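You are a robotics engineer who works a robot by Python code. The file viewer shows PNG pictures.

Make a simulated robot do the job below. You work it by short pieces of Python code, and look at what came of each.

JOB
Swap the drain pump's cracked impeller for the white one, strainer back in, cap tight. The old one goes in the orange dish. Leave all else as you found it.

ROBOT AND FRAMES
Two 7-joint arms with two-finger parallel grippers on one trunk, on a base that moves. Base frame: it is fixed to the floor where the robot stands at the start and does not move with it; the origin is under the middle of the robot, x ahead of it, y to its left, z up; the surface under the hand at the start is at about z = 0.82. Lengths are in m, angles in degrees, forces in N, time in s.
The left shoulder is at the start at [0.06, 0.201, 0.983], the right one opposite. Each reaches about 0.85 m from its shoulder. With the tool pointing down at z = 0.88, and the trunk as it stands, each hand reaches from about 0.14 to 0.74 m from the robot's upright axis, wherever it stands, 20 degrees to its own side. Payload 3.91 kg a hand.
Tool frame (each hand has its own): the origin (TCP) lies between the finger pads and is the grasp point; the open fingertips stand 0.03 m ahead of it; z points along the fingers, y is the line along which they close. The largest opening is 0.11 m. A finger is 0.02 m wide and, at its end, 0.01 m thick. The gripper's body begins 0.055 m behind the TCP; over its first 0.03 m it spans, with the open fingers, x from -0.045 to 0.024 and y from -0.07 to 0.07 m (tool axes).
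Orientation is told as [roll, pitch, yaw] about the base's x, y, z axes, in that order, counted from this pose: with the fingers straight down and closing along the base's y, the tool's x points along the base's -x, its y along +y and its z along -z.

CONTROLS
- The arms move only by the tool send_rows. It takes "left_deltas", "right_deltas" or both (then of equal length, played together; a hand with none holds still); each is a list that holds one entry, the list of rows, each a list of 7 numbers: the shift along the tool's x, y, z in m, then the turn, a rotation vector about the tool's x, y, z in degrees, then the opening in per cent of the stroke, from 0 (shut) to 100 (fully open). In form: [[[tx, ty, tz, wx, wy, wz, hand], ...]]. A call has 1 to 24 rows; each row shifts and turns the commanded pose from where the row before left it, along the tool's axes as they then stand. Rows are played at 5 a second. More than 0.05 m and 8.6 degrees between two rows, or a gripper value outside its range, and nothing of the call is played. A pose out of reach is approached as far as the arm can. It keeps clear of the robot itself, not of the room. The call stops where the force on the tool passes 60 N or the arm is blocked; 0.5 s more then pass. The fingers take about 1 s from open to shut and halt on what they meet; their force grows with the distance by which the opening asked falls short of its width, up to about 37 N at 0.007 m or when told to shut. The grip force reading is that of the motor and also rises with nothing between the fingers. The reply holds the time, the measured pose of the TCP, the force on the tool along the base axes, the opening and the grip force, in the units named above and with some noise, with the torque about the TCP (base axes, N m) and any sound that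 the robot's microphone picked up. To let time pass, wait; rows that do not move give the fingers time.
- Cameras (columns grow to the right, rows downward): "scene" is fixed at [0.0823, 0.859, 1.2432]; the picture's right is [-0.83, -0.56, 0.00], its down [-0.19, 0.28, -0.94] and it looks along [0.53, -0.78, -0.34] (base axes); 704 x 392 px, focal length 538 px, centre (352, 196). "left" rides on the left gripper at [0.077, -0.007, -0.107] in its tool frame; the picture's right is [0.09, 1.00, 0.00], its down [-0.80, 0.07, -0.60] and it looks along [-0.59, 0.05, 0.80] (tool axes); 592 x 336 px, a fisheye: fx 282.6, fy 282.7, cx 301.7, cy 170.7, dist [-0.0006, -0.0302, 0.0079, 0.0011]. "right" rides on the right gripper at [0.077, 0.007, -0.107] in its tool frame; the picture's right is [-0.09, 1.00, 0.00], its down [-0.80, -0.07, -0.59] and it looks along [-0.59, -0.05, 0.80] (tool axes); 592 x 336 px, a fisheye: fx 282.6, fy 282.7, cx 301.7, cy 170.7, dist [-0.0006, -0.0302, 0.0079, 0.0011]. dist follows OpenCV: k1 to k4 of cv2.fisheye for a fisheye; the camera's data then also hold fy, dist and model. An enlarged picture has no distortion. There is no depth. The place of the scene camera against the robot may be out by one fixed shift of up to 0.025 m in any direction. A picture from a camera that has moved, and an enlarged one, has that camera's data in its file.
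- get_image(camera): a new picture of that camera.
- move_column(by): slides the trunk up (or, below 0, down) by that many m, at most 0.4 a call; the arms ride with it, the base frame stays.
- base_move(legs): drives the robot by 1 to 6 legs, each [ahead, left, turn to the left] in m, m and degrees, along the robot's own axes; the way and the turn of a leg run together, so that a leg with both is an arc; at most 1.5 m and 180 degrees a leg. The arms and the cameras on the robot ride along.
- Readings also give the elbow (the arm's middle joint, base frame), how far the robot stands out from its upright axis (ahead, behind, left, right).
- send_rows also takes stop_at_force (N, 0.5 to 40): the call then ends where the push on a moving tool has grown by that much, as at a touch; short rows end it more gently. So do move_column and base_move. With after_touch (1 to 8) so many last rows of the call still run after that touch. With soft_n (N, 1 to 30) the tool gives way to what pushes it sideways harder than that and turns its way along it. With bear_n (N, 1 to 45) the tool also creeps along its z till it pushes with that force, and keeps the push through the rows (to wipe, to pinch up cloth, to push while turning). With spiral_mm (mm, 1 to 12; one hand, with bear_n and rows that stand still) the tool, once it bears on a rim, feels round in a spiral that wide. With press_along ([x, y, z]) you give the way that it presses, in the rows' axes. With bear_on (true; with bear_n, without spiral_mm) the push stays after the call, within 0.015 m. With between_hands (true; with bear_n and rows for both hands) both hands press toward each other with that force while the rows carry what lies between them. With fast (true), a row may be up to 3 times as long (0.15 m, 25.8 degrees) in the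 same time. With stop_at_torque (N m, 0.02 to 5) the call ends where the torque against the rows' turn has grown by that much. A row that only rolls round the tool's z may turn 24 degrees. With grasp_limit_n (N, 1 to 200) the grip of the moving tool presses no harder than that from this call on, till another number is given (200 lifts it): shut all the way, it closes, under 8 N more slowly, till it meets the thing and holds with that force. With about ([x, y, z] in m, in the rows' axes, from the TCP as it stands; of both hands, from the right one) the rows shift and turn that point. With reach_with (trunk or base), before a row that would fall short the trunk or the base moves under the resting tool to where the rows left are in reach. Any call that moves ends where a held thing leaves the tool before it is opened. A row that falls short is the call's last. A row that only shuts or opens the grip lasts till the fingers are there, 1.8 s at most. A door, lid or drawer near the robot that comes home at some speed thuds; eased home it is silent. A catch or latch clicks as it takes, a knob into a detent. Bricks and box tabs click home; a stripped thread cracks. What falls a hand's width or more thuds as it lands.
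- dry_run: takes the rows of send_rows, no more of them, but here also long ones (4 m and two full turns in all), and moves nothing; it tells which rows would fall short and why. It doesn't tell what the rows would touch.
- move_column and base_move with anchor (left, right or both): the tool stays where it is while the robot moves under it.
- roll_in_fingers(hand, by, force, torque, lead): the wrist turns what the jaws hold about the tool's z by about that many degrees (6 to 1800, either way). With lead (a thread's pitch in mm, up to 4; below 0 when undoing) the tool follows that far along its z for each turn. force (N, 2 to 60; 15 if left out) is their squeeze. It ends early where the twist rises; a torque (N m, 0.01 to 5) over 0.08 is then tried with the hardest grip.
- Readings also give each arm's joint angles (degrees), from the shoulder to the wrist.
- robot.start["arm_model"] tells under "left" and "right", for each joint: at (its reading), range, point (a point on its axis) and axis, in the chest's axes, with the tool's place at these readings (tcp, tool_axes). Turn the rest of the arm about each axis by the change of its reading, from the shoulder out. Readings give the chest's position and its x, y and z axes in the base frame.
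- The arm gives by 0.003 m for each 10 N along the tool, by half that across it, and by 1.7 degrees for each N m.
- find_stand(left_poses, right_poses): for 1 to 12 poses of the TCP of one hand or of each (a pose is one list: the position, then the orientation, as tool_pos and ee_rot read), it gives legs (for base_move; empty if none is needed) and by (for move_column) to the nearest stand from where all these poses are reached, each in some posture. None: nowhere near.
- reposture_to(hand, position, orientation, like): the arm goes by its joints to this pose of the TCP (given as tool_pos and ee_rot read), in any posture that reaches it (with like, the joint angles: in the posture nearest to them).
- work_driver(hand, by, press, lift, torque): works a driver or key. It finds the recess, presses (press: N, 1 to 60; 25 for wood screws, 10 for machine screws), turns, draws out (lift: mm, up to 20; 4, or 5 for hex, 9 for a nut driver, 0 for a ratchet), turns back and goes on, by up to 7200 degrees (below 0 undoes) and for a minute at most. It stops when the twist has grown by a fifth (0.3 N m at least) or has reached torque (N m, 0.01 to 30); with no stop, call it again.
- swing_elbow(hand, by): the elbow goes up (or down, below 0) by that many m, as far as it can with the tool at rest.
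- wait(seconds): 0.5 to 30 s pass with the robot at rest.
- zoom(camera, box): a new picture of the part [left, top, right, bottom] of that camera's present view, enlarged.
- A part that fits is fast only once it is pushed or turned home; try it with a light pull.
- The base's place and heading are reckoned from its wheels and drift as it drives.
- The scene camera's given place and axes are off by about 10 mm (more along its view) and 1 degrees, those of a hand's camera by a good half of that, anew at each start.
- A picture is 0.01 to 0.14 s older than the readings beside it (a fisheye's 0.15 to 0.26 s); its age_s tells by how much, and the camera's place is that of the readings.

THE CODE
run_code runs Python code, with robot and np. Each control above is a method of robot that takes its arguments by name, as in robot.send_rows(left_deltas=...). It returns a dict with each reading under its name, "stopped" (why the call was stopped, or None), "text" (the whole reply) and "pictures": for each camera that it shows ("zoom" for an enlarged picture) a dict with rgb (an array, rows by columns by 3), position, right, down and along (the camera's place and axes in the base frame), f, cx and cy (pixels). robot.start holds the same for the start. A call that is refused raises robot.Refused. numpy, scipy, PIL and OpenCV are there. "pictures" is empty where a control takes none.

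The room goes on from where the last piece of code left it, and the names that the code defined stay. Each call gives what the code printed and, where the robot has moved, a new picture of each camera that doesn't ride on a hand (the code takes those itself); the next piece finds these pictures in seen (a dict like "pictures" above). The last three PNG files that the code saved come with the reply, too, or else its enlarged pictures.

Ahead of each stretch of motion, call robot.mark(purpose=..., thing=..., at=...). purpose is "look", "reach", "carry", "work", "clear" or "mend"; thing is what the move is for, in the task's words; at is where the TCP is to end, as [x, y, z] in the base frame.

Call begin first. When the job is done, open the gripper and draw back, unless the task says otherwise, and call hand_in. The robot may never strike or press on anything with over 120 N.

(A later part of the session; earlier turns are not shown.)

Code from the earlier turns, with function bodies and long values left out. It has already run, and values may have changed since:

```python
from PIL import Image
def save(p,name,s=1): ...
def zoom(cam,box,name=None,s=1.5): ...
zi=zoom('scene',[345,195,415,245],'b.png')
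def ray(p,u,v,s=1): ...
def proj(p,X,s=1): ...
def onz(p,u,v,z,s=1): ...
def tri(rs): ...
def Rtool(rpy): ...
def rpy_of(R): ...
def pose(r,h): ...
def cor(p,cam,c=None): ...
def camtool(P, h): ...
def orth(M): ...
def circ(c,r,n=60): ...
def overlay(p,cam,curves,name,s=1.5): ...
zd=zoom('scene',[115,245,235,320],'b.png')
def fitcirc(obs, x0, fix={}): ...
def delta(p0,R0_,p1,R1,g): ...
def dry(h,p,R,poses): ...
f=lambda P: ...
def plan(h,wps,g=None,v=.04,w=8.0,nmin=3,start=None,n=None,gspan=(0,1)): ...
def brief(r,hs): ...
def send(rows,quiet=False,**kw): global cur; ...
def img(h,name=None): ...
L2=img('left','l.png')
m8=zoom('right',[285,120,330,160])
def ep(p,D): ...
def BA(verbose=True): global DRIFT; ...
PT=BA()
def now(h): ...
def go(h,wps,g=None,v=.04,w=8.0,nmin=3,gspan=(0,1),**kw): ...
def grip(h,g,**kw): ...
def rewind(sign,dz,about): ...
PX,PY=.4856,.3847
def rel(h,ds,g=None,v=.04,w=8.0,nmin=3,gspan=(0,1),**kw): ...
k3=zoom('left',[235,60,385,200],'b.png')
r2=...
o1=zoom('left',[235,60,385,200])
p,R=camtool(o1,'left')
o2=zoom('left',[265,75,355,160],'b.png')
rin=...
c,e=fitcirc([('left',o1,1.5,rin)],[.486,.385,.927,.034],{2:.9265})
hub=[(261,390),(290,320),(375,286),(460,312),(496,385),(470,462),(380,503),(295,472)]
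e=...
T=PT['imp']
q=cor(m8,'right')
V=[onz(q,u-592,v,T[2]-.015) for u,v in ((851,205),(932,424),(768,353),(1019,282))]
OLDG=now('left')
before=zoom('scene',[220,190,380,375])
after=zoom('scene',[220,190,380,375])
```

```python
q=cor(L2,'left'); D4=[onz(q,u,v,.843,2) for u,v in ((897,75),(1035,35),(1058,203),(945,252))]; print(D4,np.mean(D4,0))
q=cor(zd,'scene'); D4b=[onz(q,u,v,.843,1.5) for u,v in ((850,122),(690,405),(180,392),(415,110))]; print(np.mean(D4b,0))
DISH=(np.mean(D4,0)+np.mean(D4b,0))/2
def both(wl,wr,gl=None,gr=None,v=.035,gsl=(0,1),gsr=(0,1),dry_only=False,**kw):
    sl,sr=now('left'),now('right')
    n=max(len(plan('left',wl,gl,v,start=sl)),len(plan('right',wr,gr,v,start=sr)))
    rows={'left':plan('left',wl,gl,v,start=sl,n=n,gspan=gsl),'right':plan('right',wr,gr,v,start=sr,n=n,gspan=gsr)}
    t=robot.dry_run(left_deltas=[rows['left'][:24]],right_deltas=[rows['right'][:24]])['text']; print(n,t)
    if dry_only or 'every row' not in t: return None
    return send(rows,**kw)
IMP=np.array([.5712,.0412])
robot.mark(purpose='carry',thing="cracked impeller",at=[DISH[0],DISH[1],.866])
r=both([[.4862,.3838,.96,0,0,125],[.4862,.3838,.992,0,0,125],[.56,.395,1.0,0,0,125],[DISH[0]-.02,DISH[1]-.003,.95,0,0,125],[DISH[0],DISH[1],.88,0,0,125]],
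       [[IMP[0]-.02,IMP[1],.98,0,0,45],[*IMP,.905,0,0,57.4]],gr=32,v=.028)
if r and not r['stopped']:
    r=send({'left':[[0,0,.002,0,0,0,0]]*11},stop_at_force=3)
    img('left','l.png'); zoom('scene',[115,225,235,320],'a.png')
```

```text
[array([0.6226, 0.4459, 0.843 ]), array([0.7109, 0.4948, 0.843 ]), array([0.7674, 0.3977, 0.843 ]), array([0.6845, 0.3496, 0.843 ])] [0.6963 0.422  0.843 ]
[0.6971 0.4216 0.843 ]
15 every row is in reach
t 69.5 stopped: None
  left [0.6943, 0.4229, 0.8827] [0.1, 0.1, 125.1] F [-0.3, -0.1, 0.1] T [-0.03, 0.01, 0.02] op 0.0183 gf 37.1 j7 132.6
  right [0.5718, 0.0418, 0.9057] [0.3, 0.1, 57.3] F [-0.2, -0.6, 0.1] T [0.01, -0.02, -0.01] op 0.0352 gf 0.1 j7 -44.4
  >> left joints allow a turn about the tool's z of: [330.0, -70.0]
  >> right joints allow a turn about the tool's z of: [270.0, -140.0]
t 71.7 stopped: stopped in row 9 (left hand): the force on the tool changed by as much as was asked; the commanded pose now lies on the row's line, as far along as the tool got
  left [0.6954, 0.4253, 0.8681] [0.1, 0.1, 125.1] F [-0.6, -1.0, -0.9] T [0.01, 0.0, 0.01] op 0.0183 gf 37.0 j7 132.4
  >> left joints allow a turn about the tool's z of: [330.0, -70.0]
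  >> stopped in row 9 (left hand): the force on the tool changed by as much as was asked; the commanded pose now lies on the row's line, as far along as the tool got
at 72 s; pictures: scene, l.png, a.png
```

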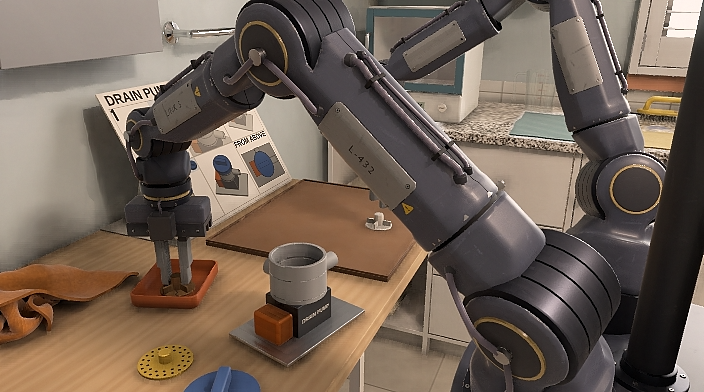

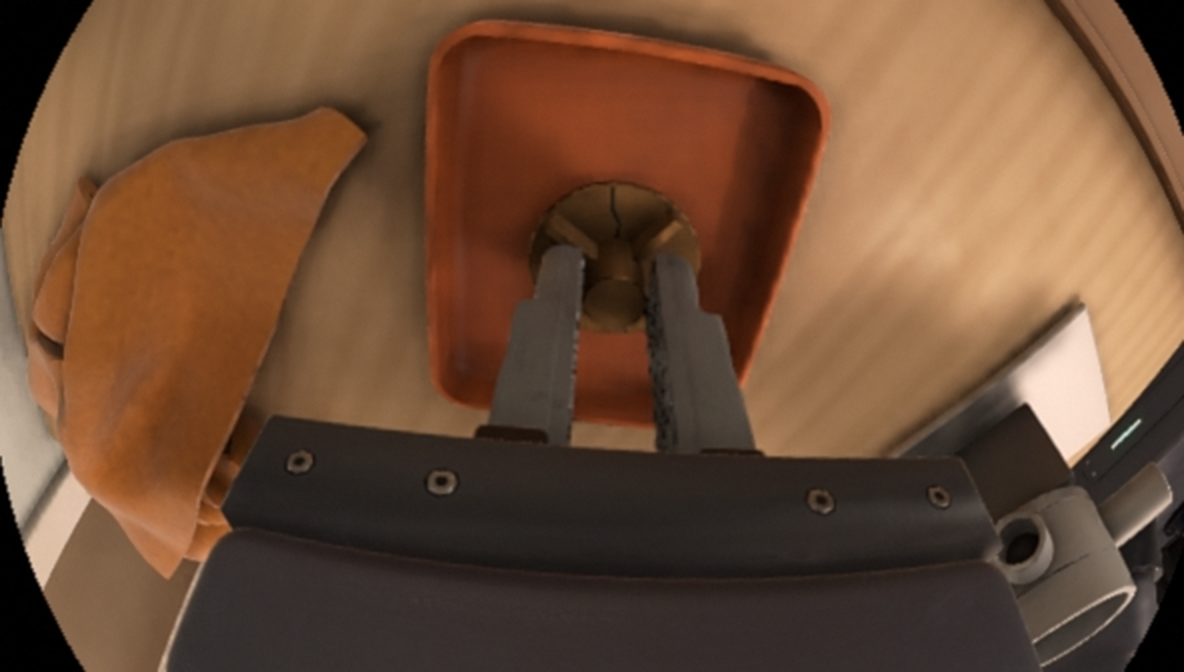

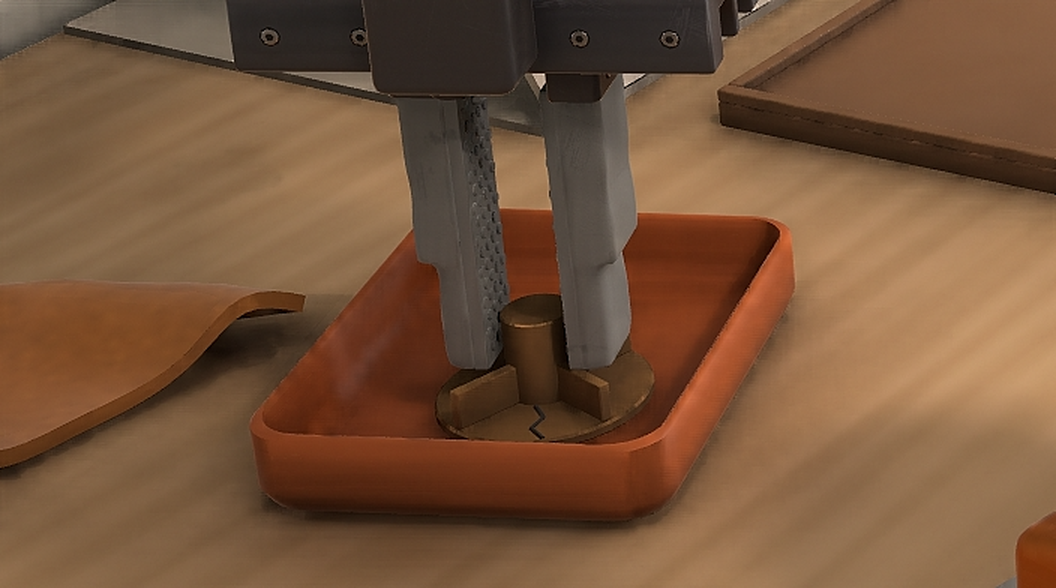

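```python
w1=zoom('right',[235,70,375,200]); p,R=camtool(w1,'right'); print(p,rpy_of(R))
overlay(w1,'right',[circ([p[0],p[1],.8536],.0085,30),p+np.array([[a*.0097,b*(.0176+.0007),.0295] for a in(1,-1) for b in (1,-1)])@R.T],'a.png')
o5=zoom('left',[235,60,385,200],'b.png')
```

```text
[0.5705 0.041  0.906 ] [ 0.3224 -0.0624 57.2528]
at 72 s; pictures: a.png, b.png
```

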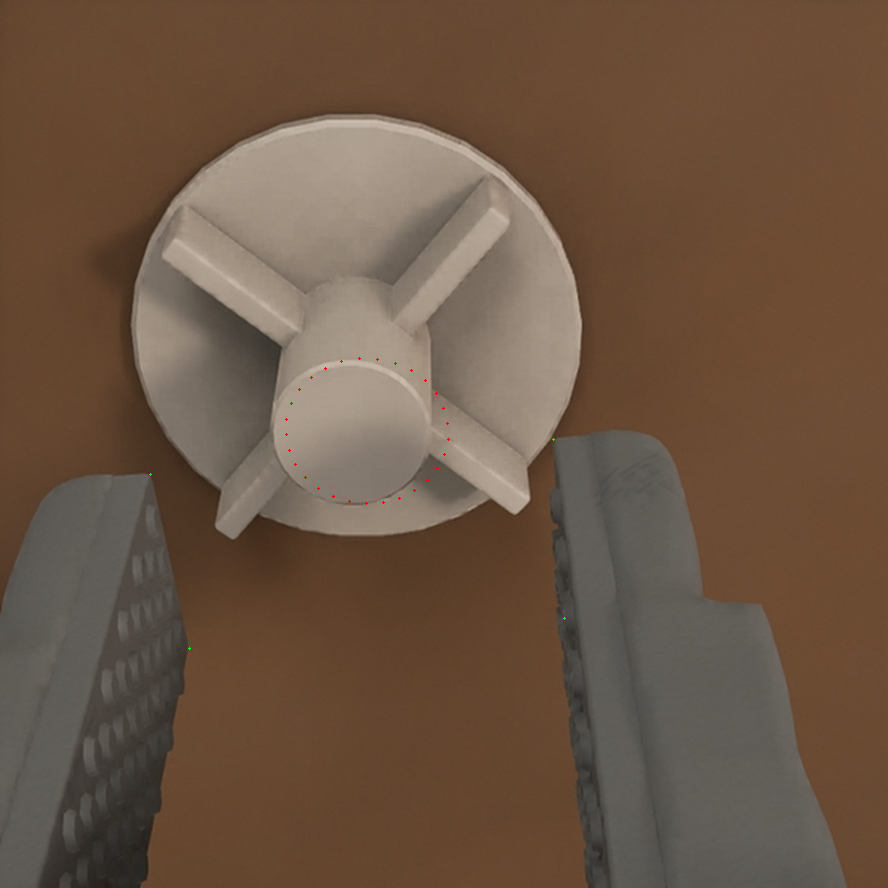

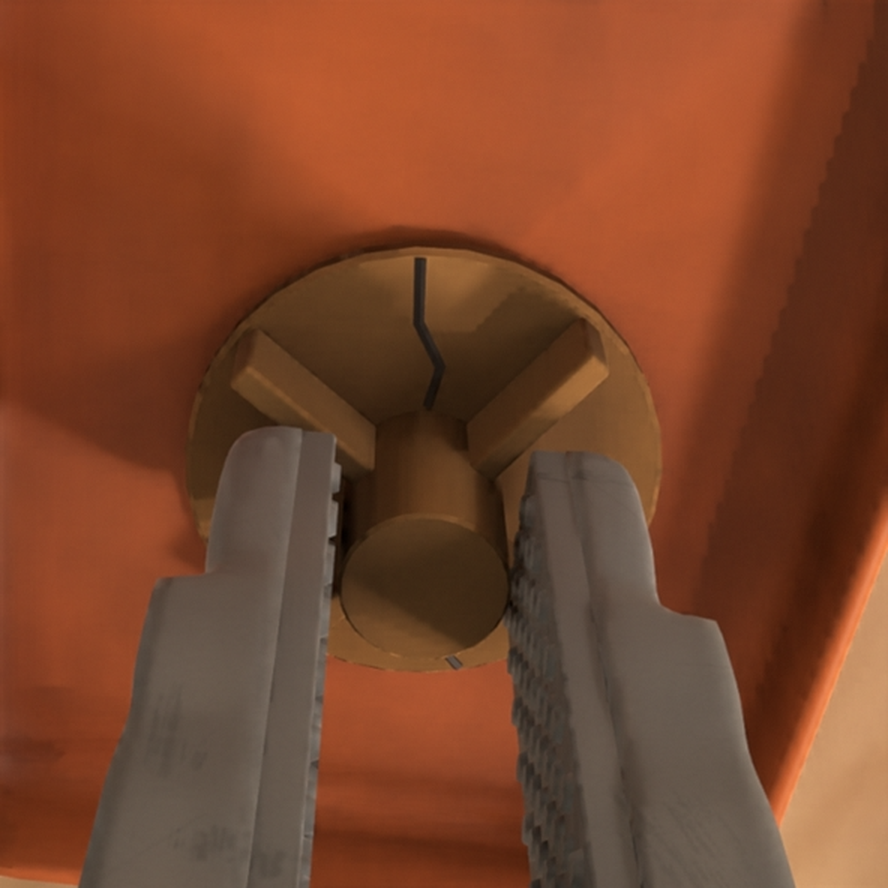

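```python
hub=[(273,430),(292,385),(350,363),(410,384),(431,430),(412,480),(352,504),(295,480)]
for z in (.852,.854,.856):
    h_,e=fitcirc([('right',w1,1.5,hub)],[.57,.04,z,.008],{2:z});print(h_,e,h_[:2]-p[:2])
h_,e=fitcirc([('right',w1,1.5,hub)],[.57,.04,.854,.008],{2:.854})
q=cor(w1,'right')
V=[onz(q,u,v,.840,1.5) for u,v in ((171,247),(521,506),(501,213),(225,532))]
print(np.mean(V,0),np.degrees(np.arctan2(*(V[1]-V[0])[1::-1])),np.degrees(np.arctan2(*(V[3]-V[2])[1::-1])))
robot.mark(purpose='clear',thing="cracked impeller",at=[DISH[0],DISH[1],.92])
grip('left',26)
robot.mark(purpose='reach',thing="white impeller",at=[h_[0],h_[1],.8725])
r=both([[.695,.424,.905,0,0,125],[.65,.475,.93,0,0,125],[.5665,.545,.905,0,0,125]],
       [[h_[0],h_[1],.89,0,0,57.4],[h_[0],h_[1],.8725,0,0,57.4]],gr=25,v=.028)
if r and not r['stopped']: grip('right',0)
```

```text
[0.5724 0.0409 0.852  0.0084] 0.06731198838015823 [ 0.0019 -0.0001]
[0.5717 0.0401 0.854  0.0083] 0.06646217247203261 [ 0.0012 -0.0009]
[0.571  0.0393 0.856  0.0082] 0.0656123565639143 [ 0.0005 -0.0017]
[0.5724 0.0407 0.84  ] 101.86252081458814 12.408642972206053
t 72.5 stopped: None
  left [0.6955, 0.425, 0.8683] [0.1, 0.1, 125.1] F [0.1, -0.1, -0.2] T [0.0, 0.0, -0.01] op 0.0289 gf 0.1 j7 132.5
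  >> left_mean force: [-0.13, -0.05, -0.18]
  >> right_mean force: [-0.28, -0.05, 0.11]
  >> left joints allow a turn about the tool's z of: [330.0, -70.0]
10 every row is in reach
t 75.5 stopped: None
  left [0.5644, 0.5457, 0.9046] [0.1, 0.0, 125.0] F [0.0, 0.2, 0.0] T [-0.04, 0.0, 0.0] op 0.0289 gf 0.0 j7 120.1
  right [0.5718, 0.0393, 0.8733] [0.0, 0.0, 57.4] F [-0.8, -1.4, 0.3] T [-0.02, -0.02, 0.03] op 0.0282 gf 0.0 j7 -44.5
  >> left joints allow a turn about the tool's z of: [320.0, -110.0]
  >> right joints allow a turn about the tool's z of: [270.0, -150.0]
t 76.3 stopped: None
  right [0.5718, 0.0391, 0.8707] [0.0, 0.1, 57.4] F [-0.3, -0.6, 0.2] T [0.02, -0.04, 0.02] op 0.0182 gf 36.7 j7 -44.6
  >> left_mean force: [-0.08, -0.2, 0.02]
  >> right_mean force: [-0.07, -0.01, -0.34]
  >> right joints allow a turn about the tool's z of: [270.0, -150.0]
at 76 s; pictures: scene
```

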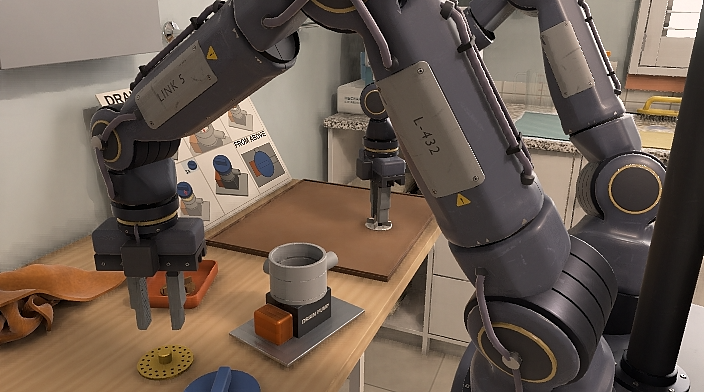

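```python
w2=zoom('right',[235,70,375,200]); p,R=camtool(w2,'right'); print(p,rpy_of(R))
overlay(w2,'right',[p+circ([0,0,.018],.0085,30)@R.T,p+circ([0,0,.044],.0265)@R.T],'a.png')
img('left','l.png');
```

```text
[0.5715 0.0398 0.8699] [-0.1126  0.0629 57.3354]
at 76 s; pictures: a.png, l.png
```

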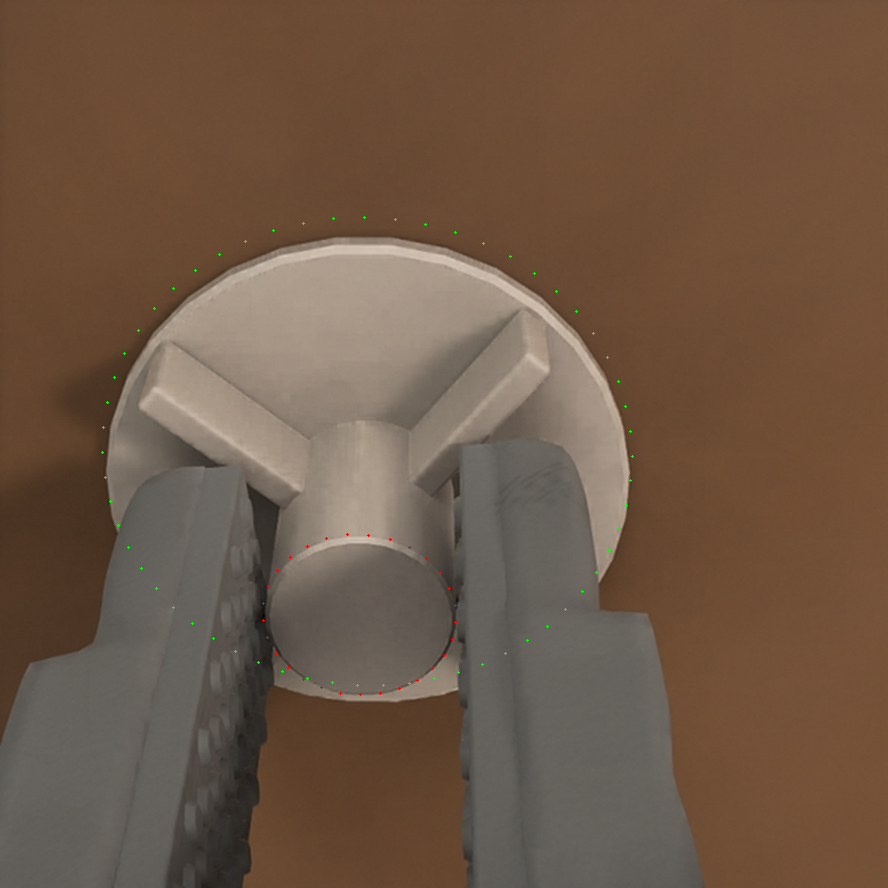

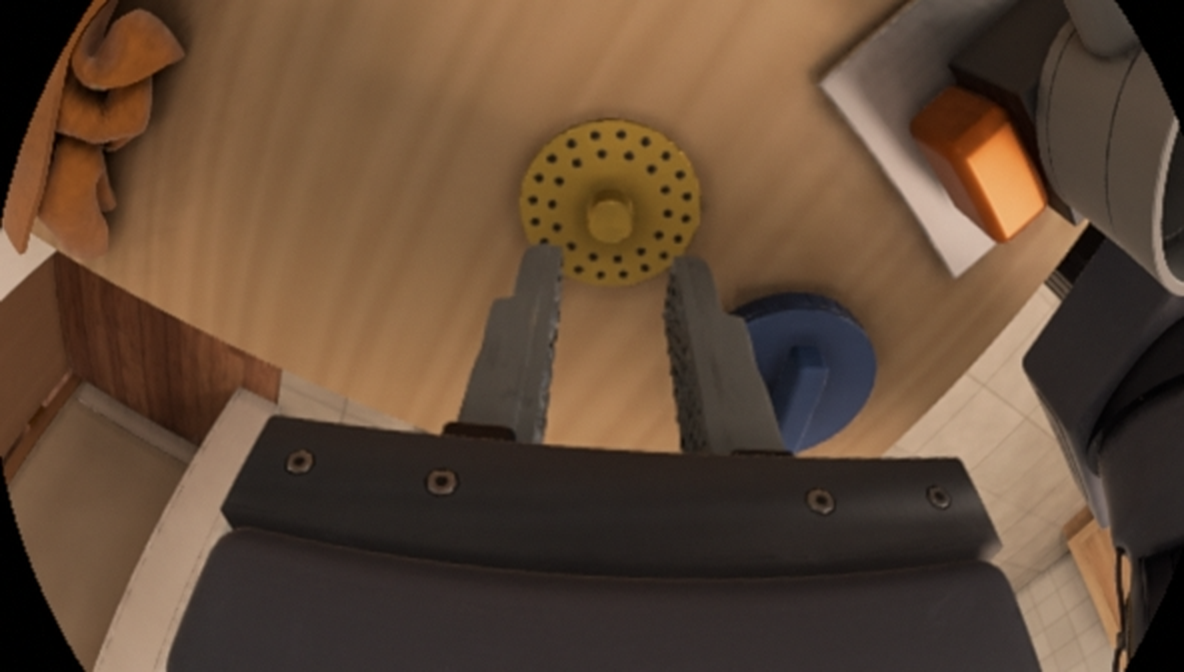

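```python
PX,PY=.4862,.3838
robot.mark(purpose='carry',thing="white impeller",at=[PX,PY,.923])
wps=[[.570,.043,.92,0,0,56],[.545,.15,1.015,0,0,50],[.50,.32,1.035,0,0,43],[PX,PY,1.025,0,0,41.5]]
rows=plan('right',wps,v=.035,start=now('right'))
t=robot.dry_run(right_deltas=[rows+[[0,0,.05,0,0,0,0],[0,0,.052,0,0,0,0]]])['text'];print(len(rows),t)
if 'every row' in t: send({'right':rows})
```

```text
15 every row is in reach
t 80.3 stopped: None
  right [0.4863, 0.3847, 1.0278] [-0.1, 0.1, 41.8] F [0.3, -0.4, 0.1] T [-0.02, 0.01, -0.01] op 0.0182 gf 37.1 j7 9.2
  >> right joints allow a turn about the tool's z of: [190.0, -200.0]
at 80 s; pictures: scene
```

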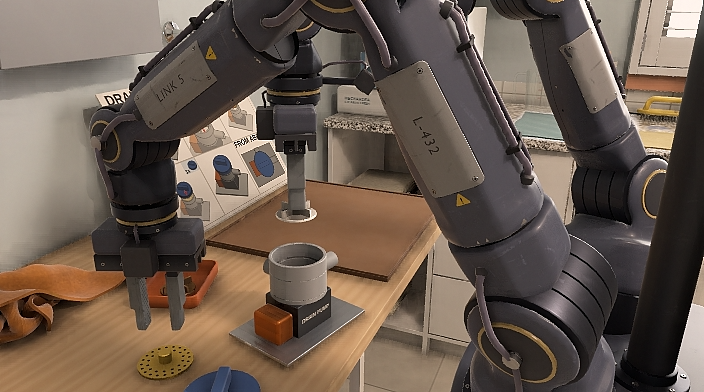

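```python
w3=zoom('right',[225,40,365,180]); p,R=camtool(w3,'right'); print(p,rpy_of(R))
overlay(w3,'right',[circ([p[0],p[1],.9265],.0341)],'a.png')
c0=proj(cor(img('right'),'right'),[PX,PY,.887])[0]
w4=zoom('right',[c0[0]-22,c0[1]-22,c0[0]+22,c0[1]+22],'b.png')
s3=zoom('scene',[240,175,360,285],'c.png')
```

```text
[0.4871 0.3836 1.0266] [-0.0774  0.0425 41.7828]
at 80 s; pictures: a.png, b.png, c.png
```

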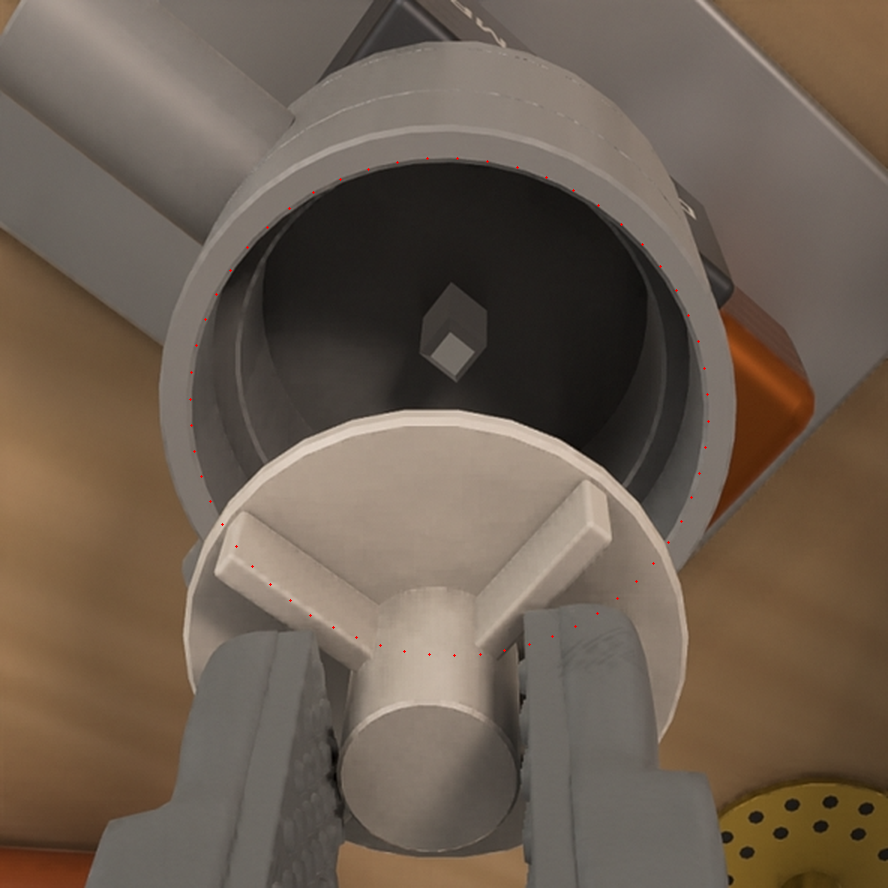

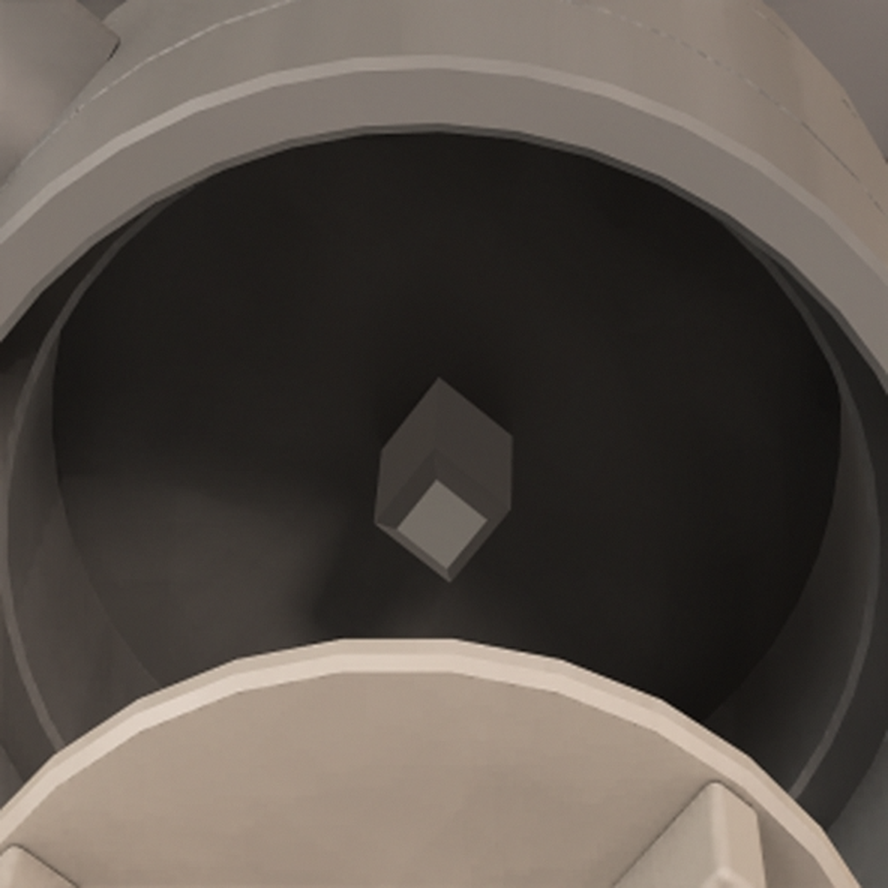

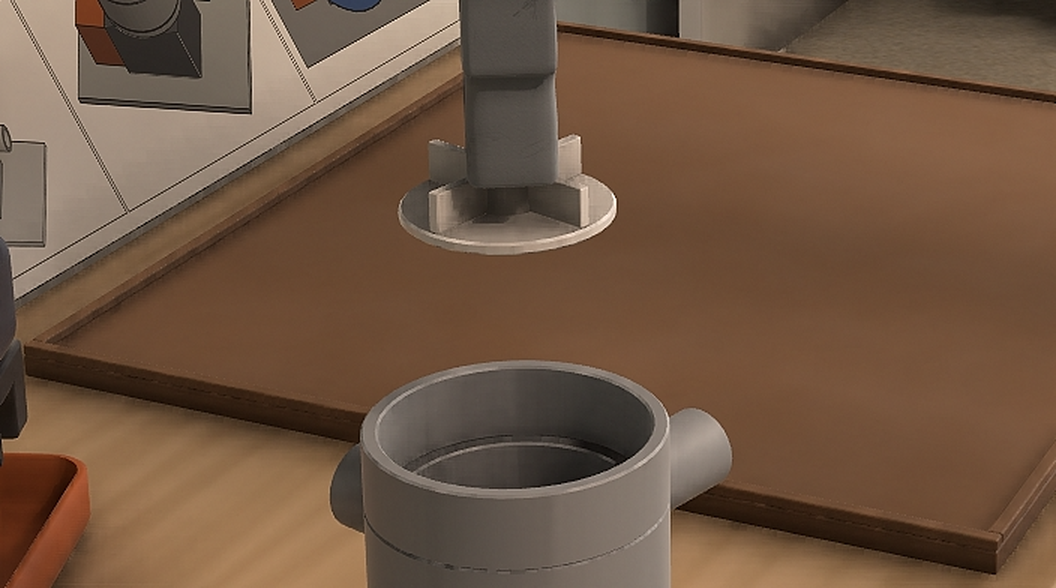

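```python
q=cor(w4,'right')
S=[onz(q,u,v,.892,1.5) for u,v in ((437,479),(487,519),(447,569),(397,529))]
print(np.mean(S,0),[np.degrees(np.arctan2(*(S[(i+1)%4]-S[i])[1::-1]))%90 for i in range(4)],np.linalg.norm(S[1]-S[0]))
print([ (np.degrees(np.arctan2(*(S[i+2]-S[i])[1::-1]))+45)%90 for i in range(2)])
q=cor(w3,'right'); V=[onz(q,u,v,p[2]-.031,1.5) for u,v in ((225,566),(601,536))]; print('vanes',(np.degrees(np.arctan2(*(V[1]-V[0])[1::-1]))+45)%90)
rin=[(192,390),(205,320),(255,238),(330,186),(440,160),(540,176),(625,227),(690,320),(708,420),(690,490),(665,535),(220,510),(198,450)]
c,e=fitcirc([('right',w3,1.5,rin)],[.486,.385,.927,.034],{2:.9265});print(c,e)
dsc=[(184,635),(196,570),(243,492),(320,437),(430,418),(540,437),(625,495),(675,570),(688,650),(680,700),(430,857)]
for dz in (.041,.042,.043):
    c2,e=fitcirc([('right',w3,1.5,dsc)],[.486,.385,.98,.026],{2:p[2]-dz});print(c2,e)
q=cor(s3,'scene')
print('scene',proj(q,[[*c[:2],.9265],[*c[:2],p[2]-.042]],1.5),'seen',(361+670)/2,(398+617)/2)
```

```text
[0.4889 0.3847 0.892 ] [np.float64(86.89916115407631), np.float64(87.7062910448426), np.float64(86.4822398754899), np.float64(87.19729964373542)] 0.0046774154121642176
[np.float64(86.58356115572194), np.float64(87.57207000700478)]
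vanes 86.14648662186082
[0.4867 0.3834 0.9265 0.0337] 0.2046349399349011
[0.4876 0.3841 0.9856 0.0258] 0.09644291901712015
[0.488  0.3844 0.9846 0.0259] 0.09710607996135127
[0.4885 0.3847 0.9836 0.0261] 0.09776924090559684
scene [[516.4744 424.684 ]
 [511.6863 206.2331]] seen 515.5 507.5
at 80 s; pictures: none, as the robot has not moved
```

```python
rel('right',[[-.00085,-.00068,-.054,.8]],v=.018)
```

```text
t 81.8 stopped: None
  right [0.4859, 0.3831, 0.9731] [-0.1, 0.2, 42.2] F [-0.5, 0.7, 0.6] T [-0.01, 0.01, 0.03] op 0.0182 gf 37.2 j7 9.0
  >> right joints allow a turn about the tool's z of: [200.0, -210.0]
at 82 s; pictures: scene
```

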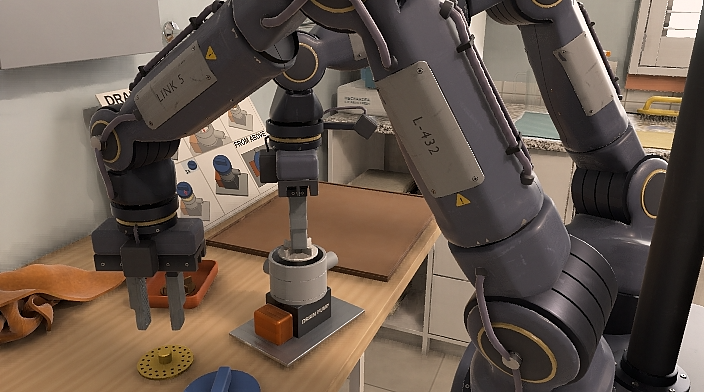

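```python
w5=zoom('right',[235,70,375,200]); p,R=camtool(w5,'right'); print(p,rpy_of(R))
overlay(w5,'right',[circ([p[0],p[1],.9265],.0338)],'a.png')
s4=zoom('scene',[255,225,345,285],'b.png')
zoom('left',[500,10,592,160],'c.png');
```

```text
[0.4857 0.383  0.9732] [-0.0764  0.2333 42.362 ]
at 82 s; pictures: a.png, b.png, c.png
```

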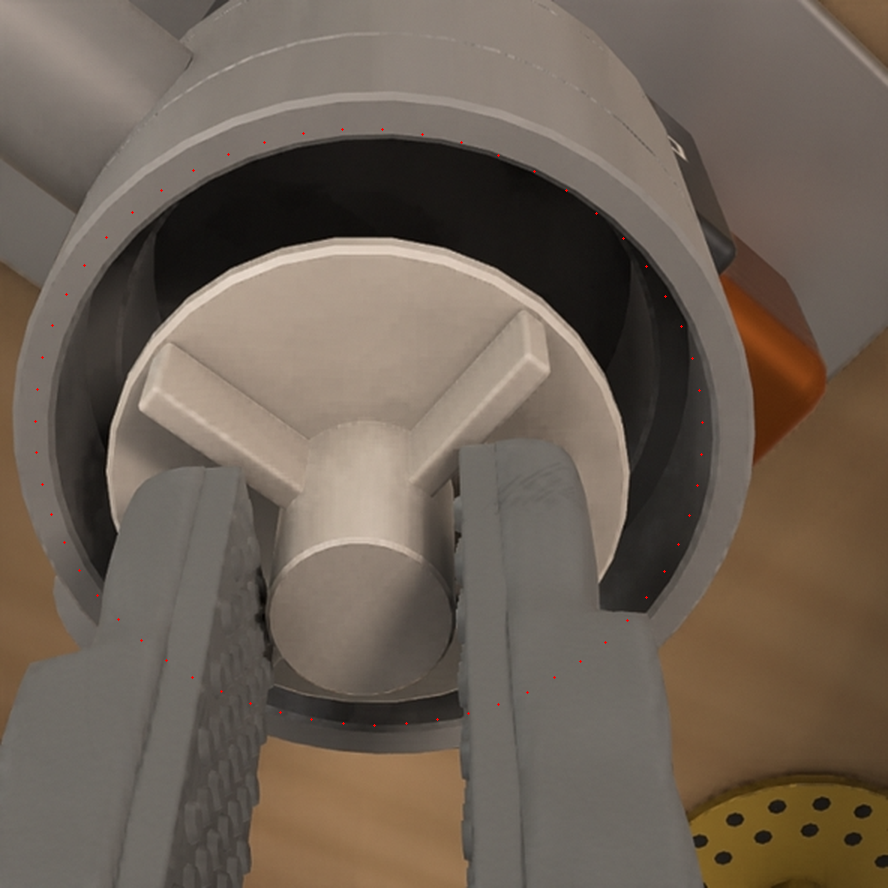

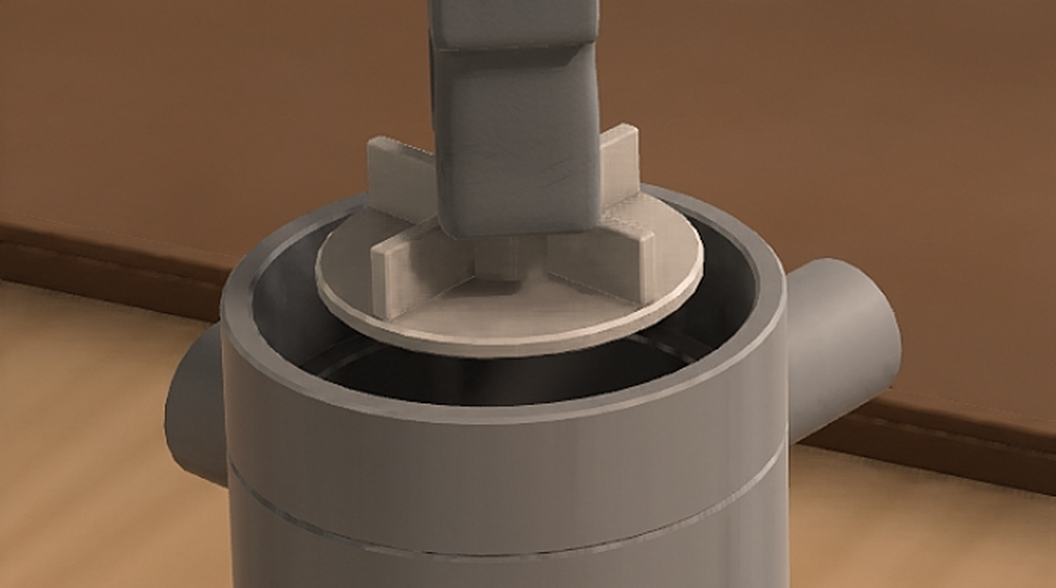

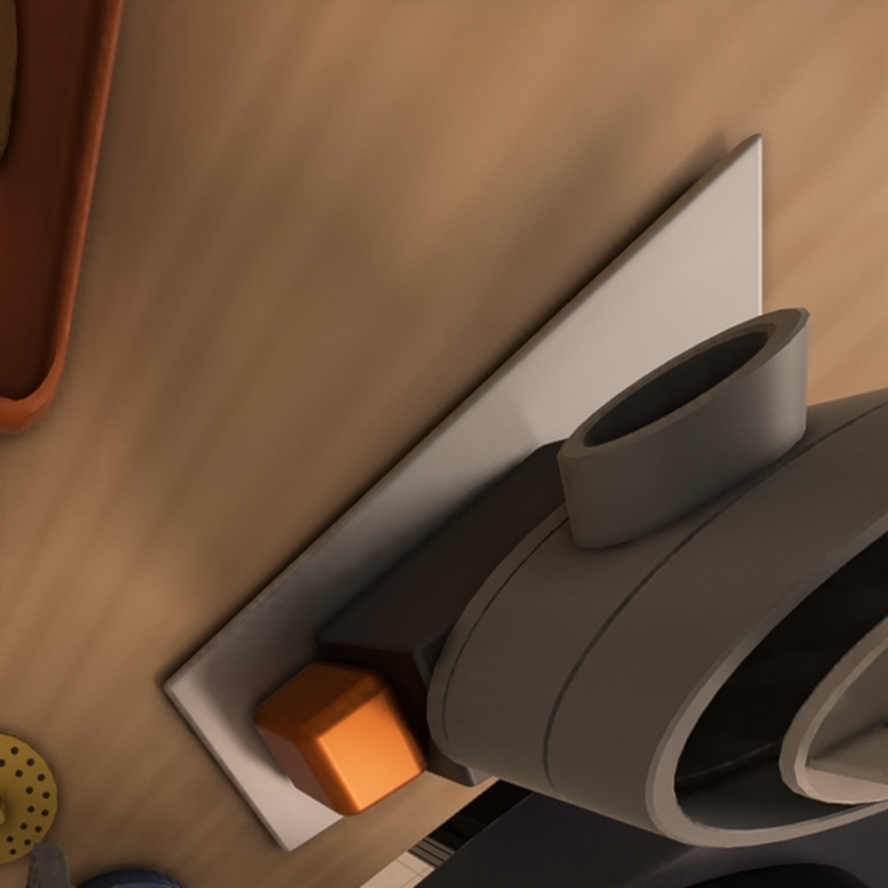

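```python
rin=[(49,430),(60,345),(115,248),(215,172),(310,140),(390,134),(480,147),(580,197),(665,285),(708,385),(707,490),(680,565),(655,603),(460,717),(370,725),(272,711),(100,600),(65,525)]
c,e=fitcirc([('right',w5,1.5,rin)],[.486,.385,.927,.034],{2:.9265});print(c,e)
dsc=[(107,475),(122,400),(170,325),(255,267),(365,246),(475,264),(560,320),(612,395),(630,480),(620,540),(380,702)]
c2,e=fitcirc([('right',w5,1.5,dsc)],[.486,.385,.98,.026],{2:p[2]-.0415});print(c2,e, R.T@np.r_[c[:2]-c2[:2],0])
d=R@np.array([-.0005,.0011,0]);print(d)
rel('right',[[d[0],d[1],-.012],[d[0],d[1],-.031]],v=.012)
robot.mark(purpose='work',thing="white impeller",at=[PX,PY,.922])
r=send({'right':[[0,0,.002,0,0,0,0]]*13},stop_at_force=5)
```

```text
[0.4854 0.3842 0.9265 0.0338] 0.25742878101773914
[0.4863 0.3838 0.9317 0.0259] 0.10978803527592332 [0.0004 0.0009 0.    ]
[-0.0004  0.0011 -0.    ]
t 83.3 stopped: None
  right [0.4853, 0.3848, 0.9401] [-0.1, 0.4, 42.2] F [1.1, 0.3, 0.7] T [-0.04, -0.01, 0.04] op 0.0182 gf 37.1 j7 8.5
  >> right joints allow a turn about the tool's z of: [200.0, -210.0]
t 86.1 stopped: stopped in row 12 (right hand): the force on the tool changed by as much as was asked; the commanded pose now lies on the row's line, as far along as the tool got
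  right [0.4865, 0.3845, 0.9244] [-0.1, 0.1, 42.2] F [-1.3, -0.7, 0.5] T [-0.02, 0.03, -0.01] op 0.0182 gf 36.8 j7 8.5
  >> right joints allow a turn about the tool's z of: [200.0, -210.0]
  >> stopped in row 12 (right hand): the force on the tool changed by as much as was asked; the commanded pose now lies on the row's line, as far along as the tool got
at 86 s; pictures: scene
```

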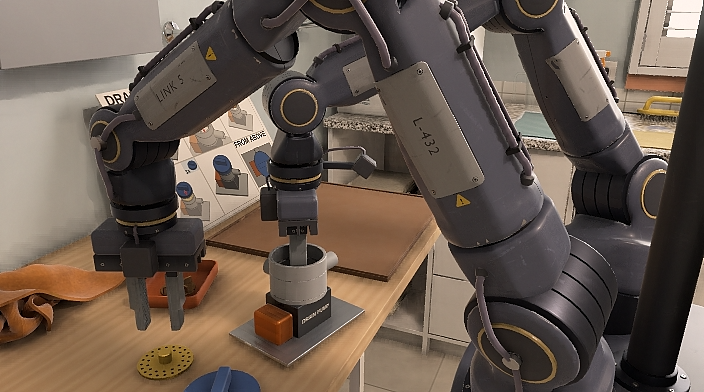

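```python
r=send({'right':[[0,0,0,0,0,0,0]]*5},bear_n=15)
w6=zoom('right',[235,70,375,200],'a.png'); print(now('right'))
s5=zoom('scene',[220,190,380,375],'b.png')
```

```text
t 87.3 stopped: None
  right [0.4864, 0.3844, 0.9243] [0.0, -0.2, 42.3] F [-1.1, 0.4, 15.1] T [-0.05, 0.0, 0.01] op 0.0182 gf 36.8 j7 8.5
  >> left_mean force: [0.24, 0.05, -0.09]
  >> right_mean force: [-0.98, -0.27, 13.41]
  >> right joints allow a turn about the tool's z of: [200.0, -210.0]
[ 0.4844  0.3843  0.9234 -0.0404 -0.1913 42.3098]
at 87 s; pictures: scene, a.png, b.png
```

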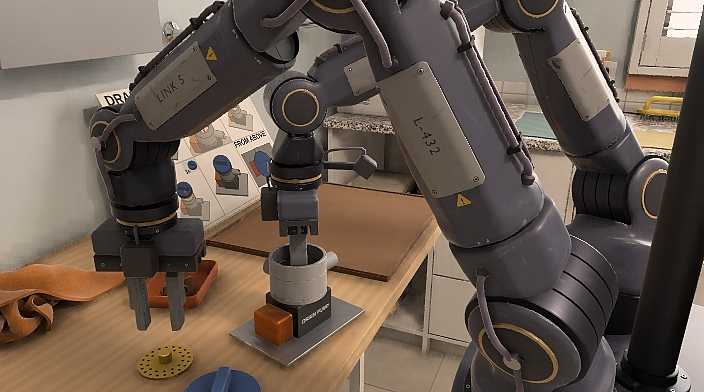

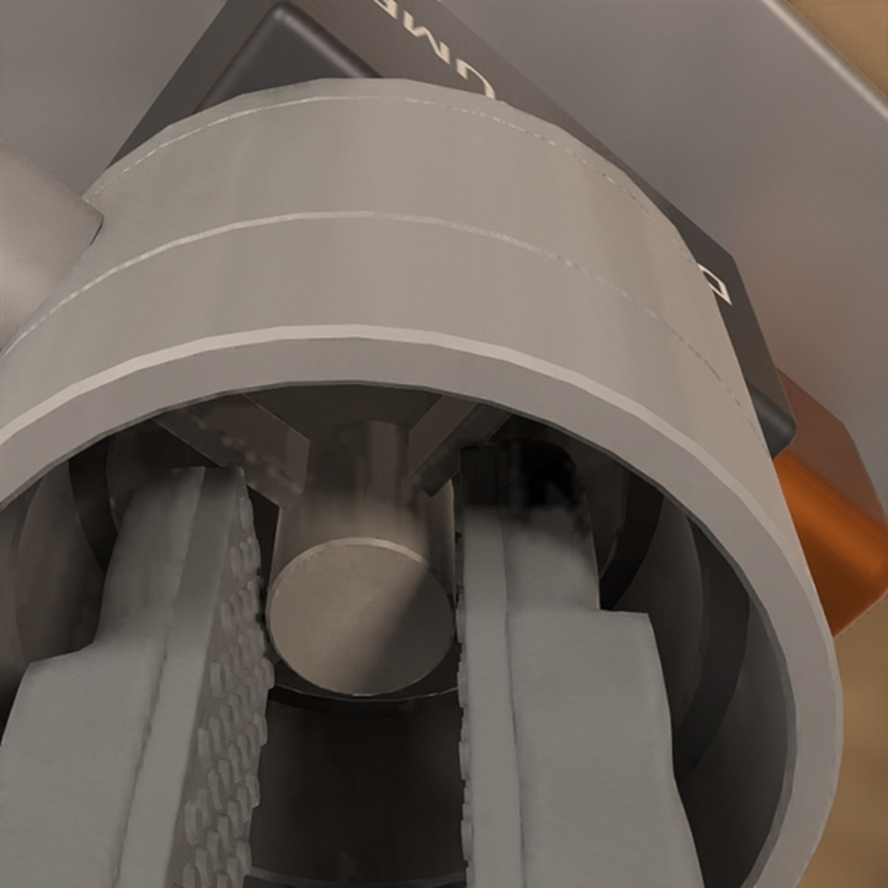

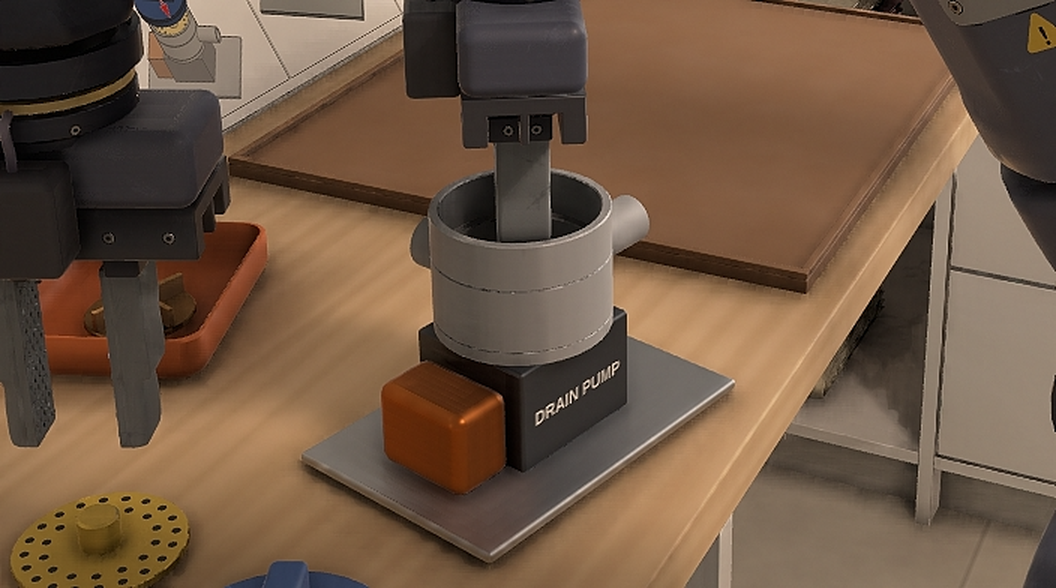

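```python
k5=zoom('left',[245,45,365,160]); p,R=camtool(k5,'left'); print(p,rpy_of(R))
overlay(k5,'left',[circ([p[0],p[1],.8225],.0325),circ([p[0],p[1],.8365],.0072,30)],'a.png')
pk,Rk=camtool(k3,'left')
dsk=[(107,490),(125,392),(190,295),(300,226),(422,203),(550,229),(660,300),(725,390),(744,490),(735,550),(700,620),(420,767),(165,650),(122,570)]
for dz in (.031,.032,.033):
    c2,e=fitcirc([('left',k3,1.5,dsk)],[.486,.385,.93,.032],{2:pk[2]-dz});print(c2,e,Rk.T@(c2[:3]-pk))
```

```text
[0.5648 0.5451 0.9037] [  0.0411  -0.0631 124.9476]
[0.4861 0.3847 0.931  0.0329] 0.17841541358623272 [-0.0001 -0.0001  0.031 ]
[0.4857 0.3852 0.93   0.0331] 0.17969267424175148 [-0.0006 -0.      0.032 ]
[0.4853 0.3856 0.929  0.0334] 0.18096993489726873 [-0.0012  0.      0.033 ]
at 87 s; pictures: a.png
```

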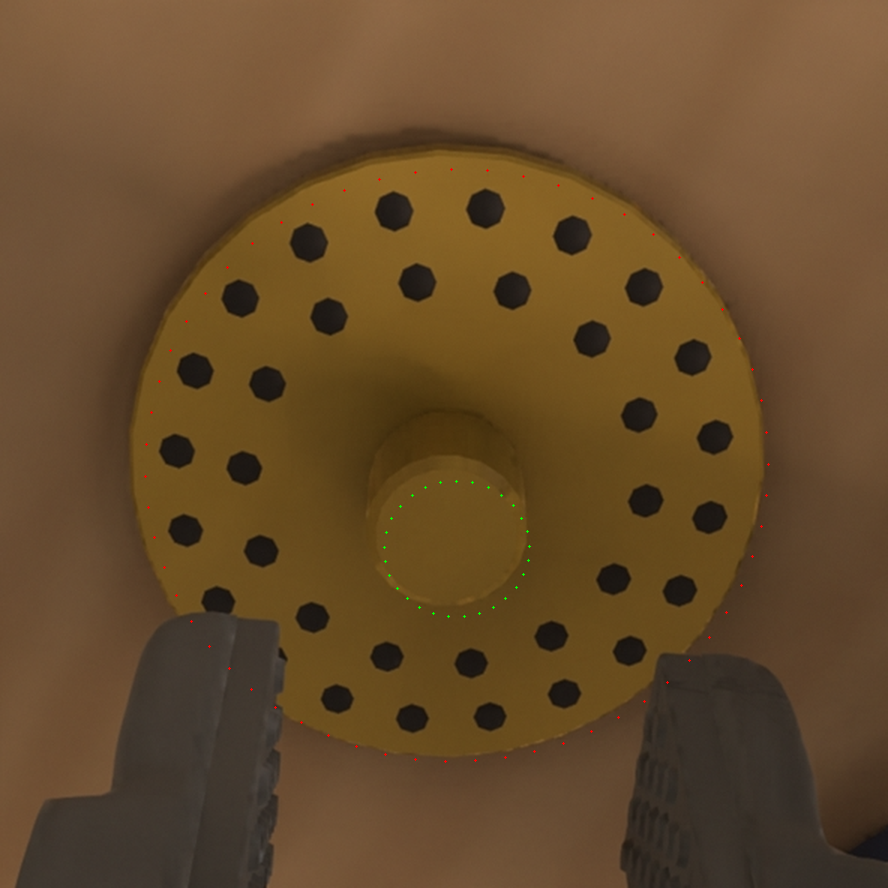

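```python
robot.mark(purpose='clear',thing="white impeller",at=[.49,.17,1.03])
send({'right':[[0,0,-.002,0,0,0,0],[0,0,-.0017,0,0,0,0],[0,0,0,0,0,0,23]]})
sr=now('right')
r=both([[.5665,.5445,.885,0,0,125],[.5665,.5445,.8545,0,0,125]],
       [[sr[0],sr[1],.955,0,0,42.3],[sr[0],sr[1]-.002,.99,0,0,42.3],[.488,.30,1.025,0,0,47],[.49,.17,1.03,0,0,55]],v=.03,gr=45,gsr=(.5,1))
robot.mark(purpose='reach',thing="strainer",at=[.5665,.5445,.8545])
if r and not r['stopped']: grip('left',0,grasp_limit_n=20)
```

```text
t 88.5 stopped: None
  right [0.4855, 0.3829, 0.92] [0.1, 0.2, 42.3] F [0.7, 0.5, -0.4] T [-0.01, -0.02, 0.01] op 0.0253 gf 0.8 j7 8.4
  >> right joints allow a turn about the tool's z of: [200.0, -210.0]
12 every row is in reach
t 91.9 stopped: None
  left [0.5675, 0.5441, 0.8545] [0.0, 0.1, 125.0] F [-0.5, -0.9, 0.1] T [0.01, 0.01, -0.02] op 0.0289 gf 0.0 j7 119.7
  right [0.4887, 0.1699, 1.0316] [-0.2, -0.2, 55.0] F [0.6, 0.2, -1.3] T [0.0, -0.01, 0.03] op 0.049 gf 0.0 j7 -18.1
  >> left joints allow a turn about the tool's z of: [320.0, -100.0]
  >> right joints allow a turn about the tool's z of: [260.0, -160.0]
t 93.4 stopped: None
  left [0.5677, 0.5439, 0.8541] [0.0, 0.1, 125.0] F [0.2, 0.4, 0.6] T [0.0, -0.01, 0.0] op 0.0141 gf 18.9 j7 119.8
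  >> left_mean force: [-0.05, -0.08, -0.22]
  >> right_mean force: [0.17, 0.02, 0.1]
  >> left joints allow a turn about the tool's z of: [320.0, -100.0]
at 93 s; pictures: scene
```

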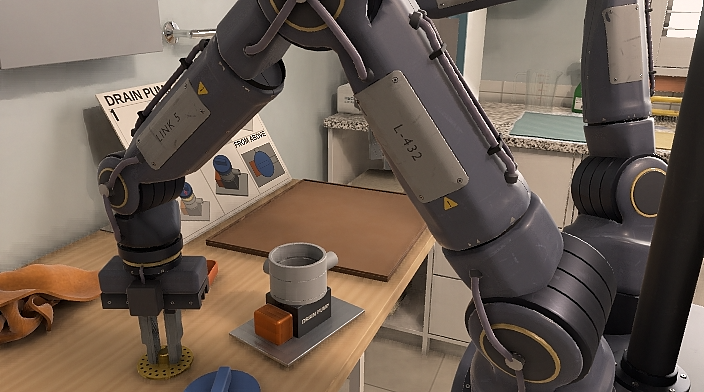

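```python
Rn=img('right'); c0=proj(cor(Rn,'right'),[PX,PY,.915])[0]; print(c0)
w7=zoom('right',[c0[0]-40,c0[1]-40,c0[0]+40,c0[1]+40]); overlay(w7,'right',[circ([PX,PY,.9265],.0338),circ([PX,PY,.9045],.0085,30)],'a.png')
k6=zoom('left',[235,60,385,200],'b.png')
zoom('scene',[255,225,345,285],'c.png');
```

```text
[414.4799 226.6082]
at 93 s; pictures: a.png, b.png, c.png
```

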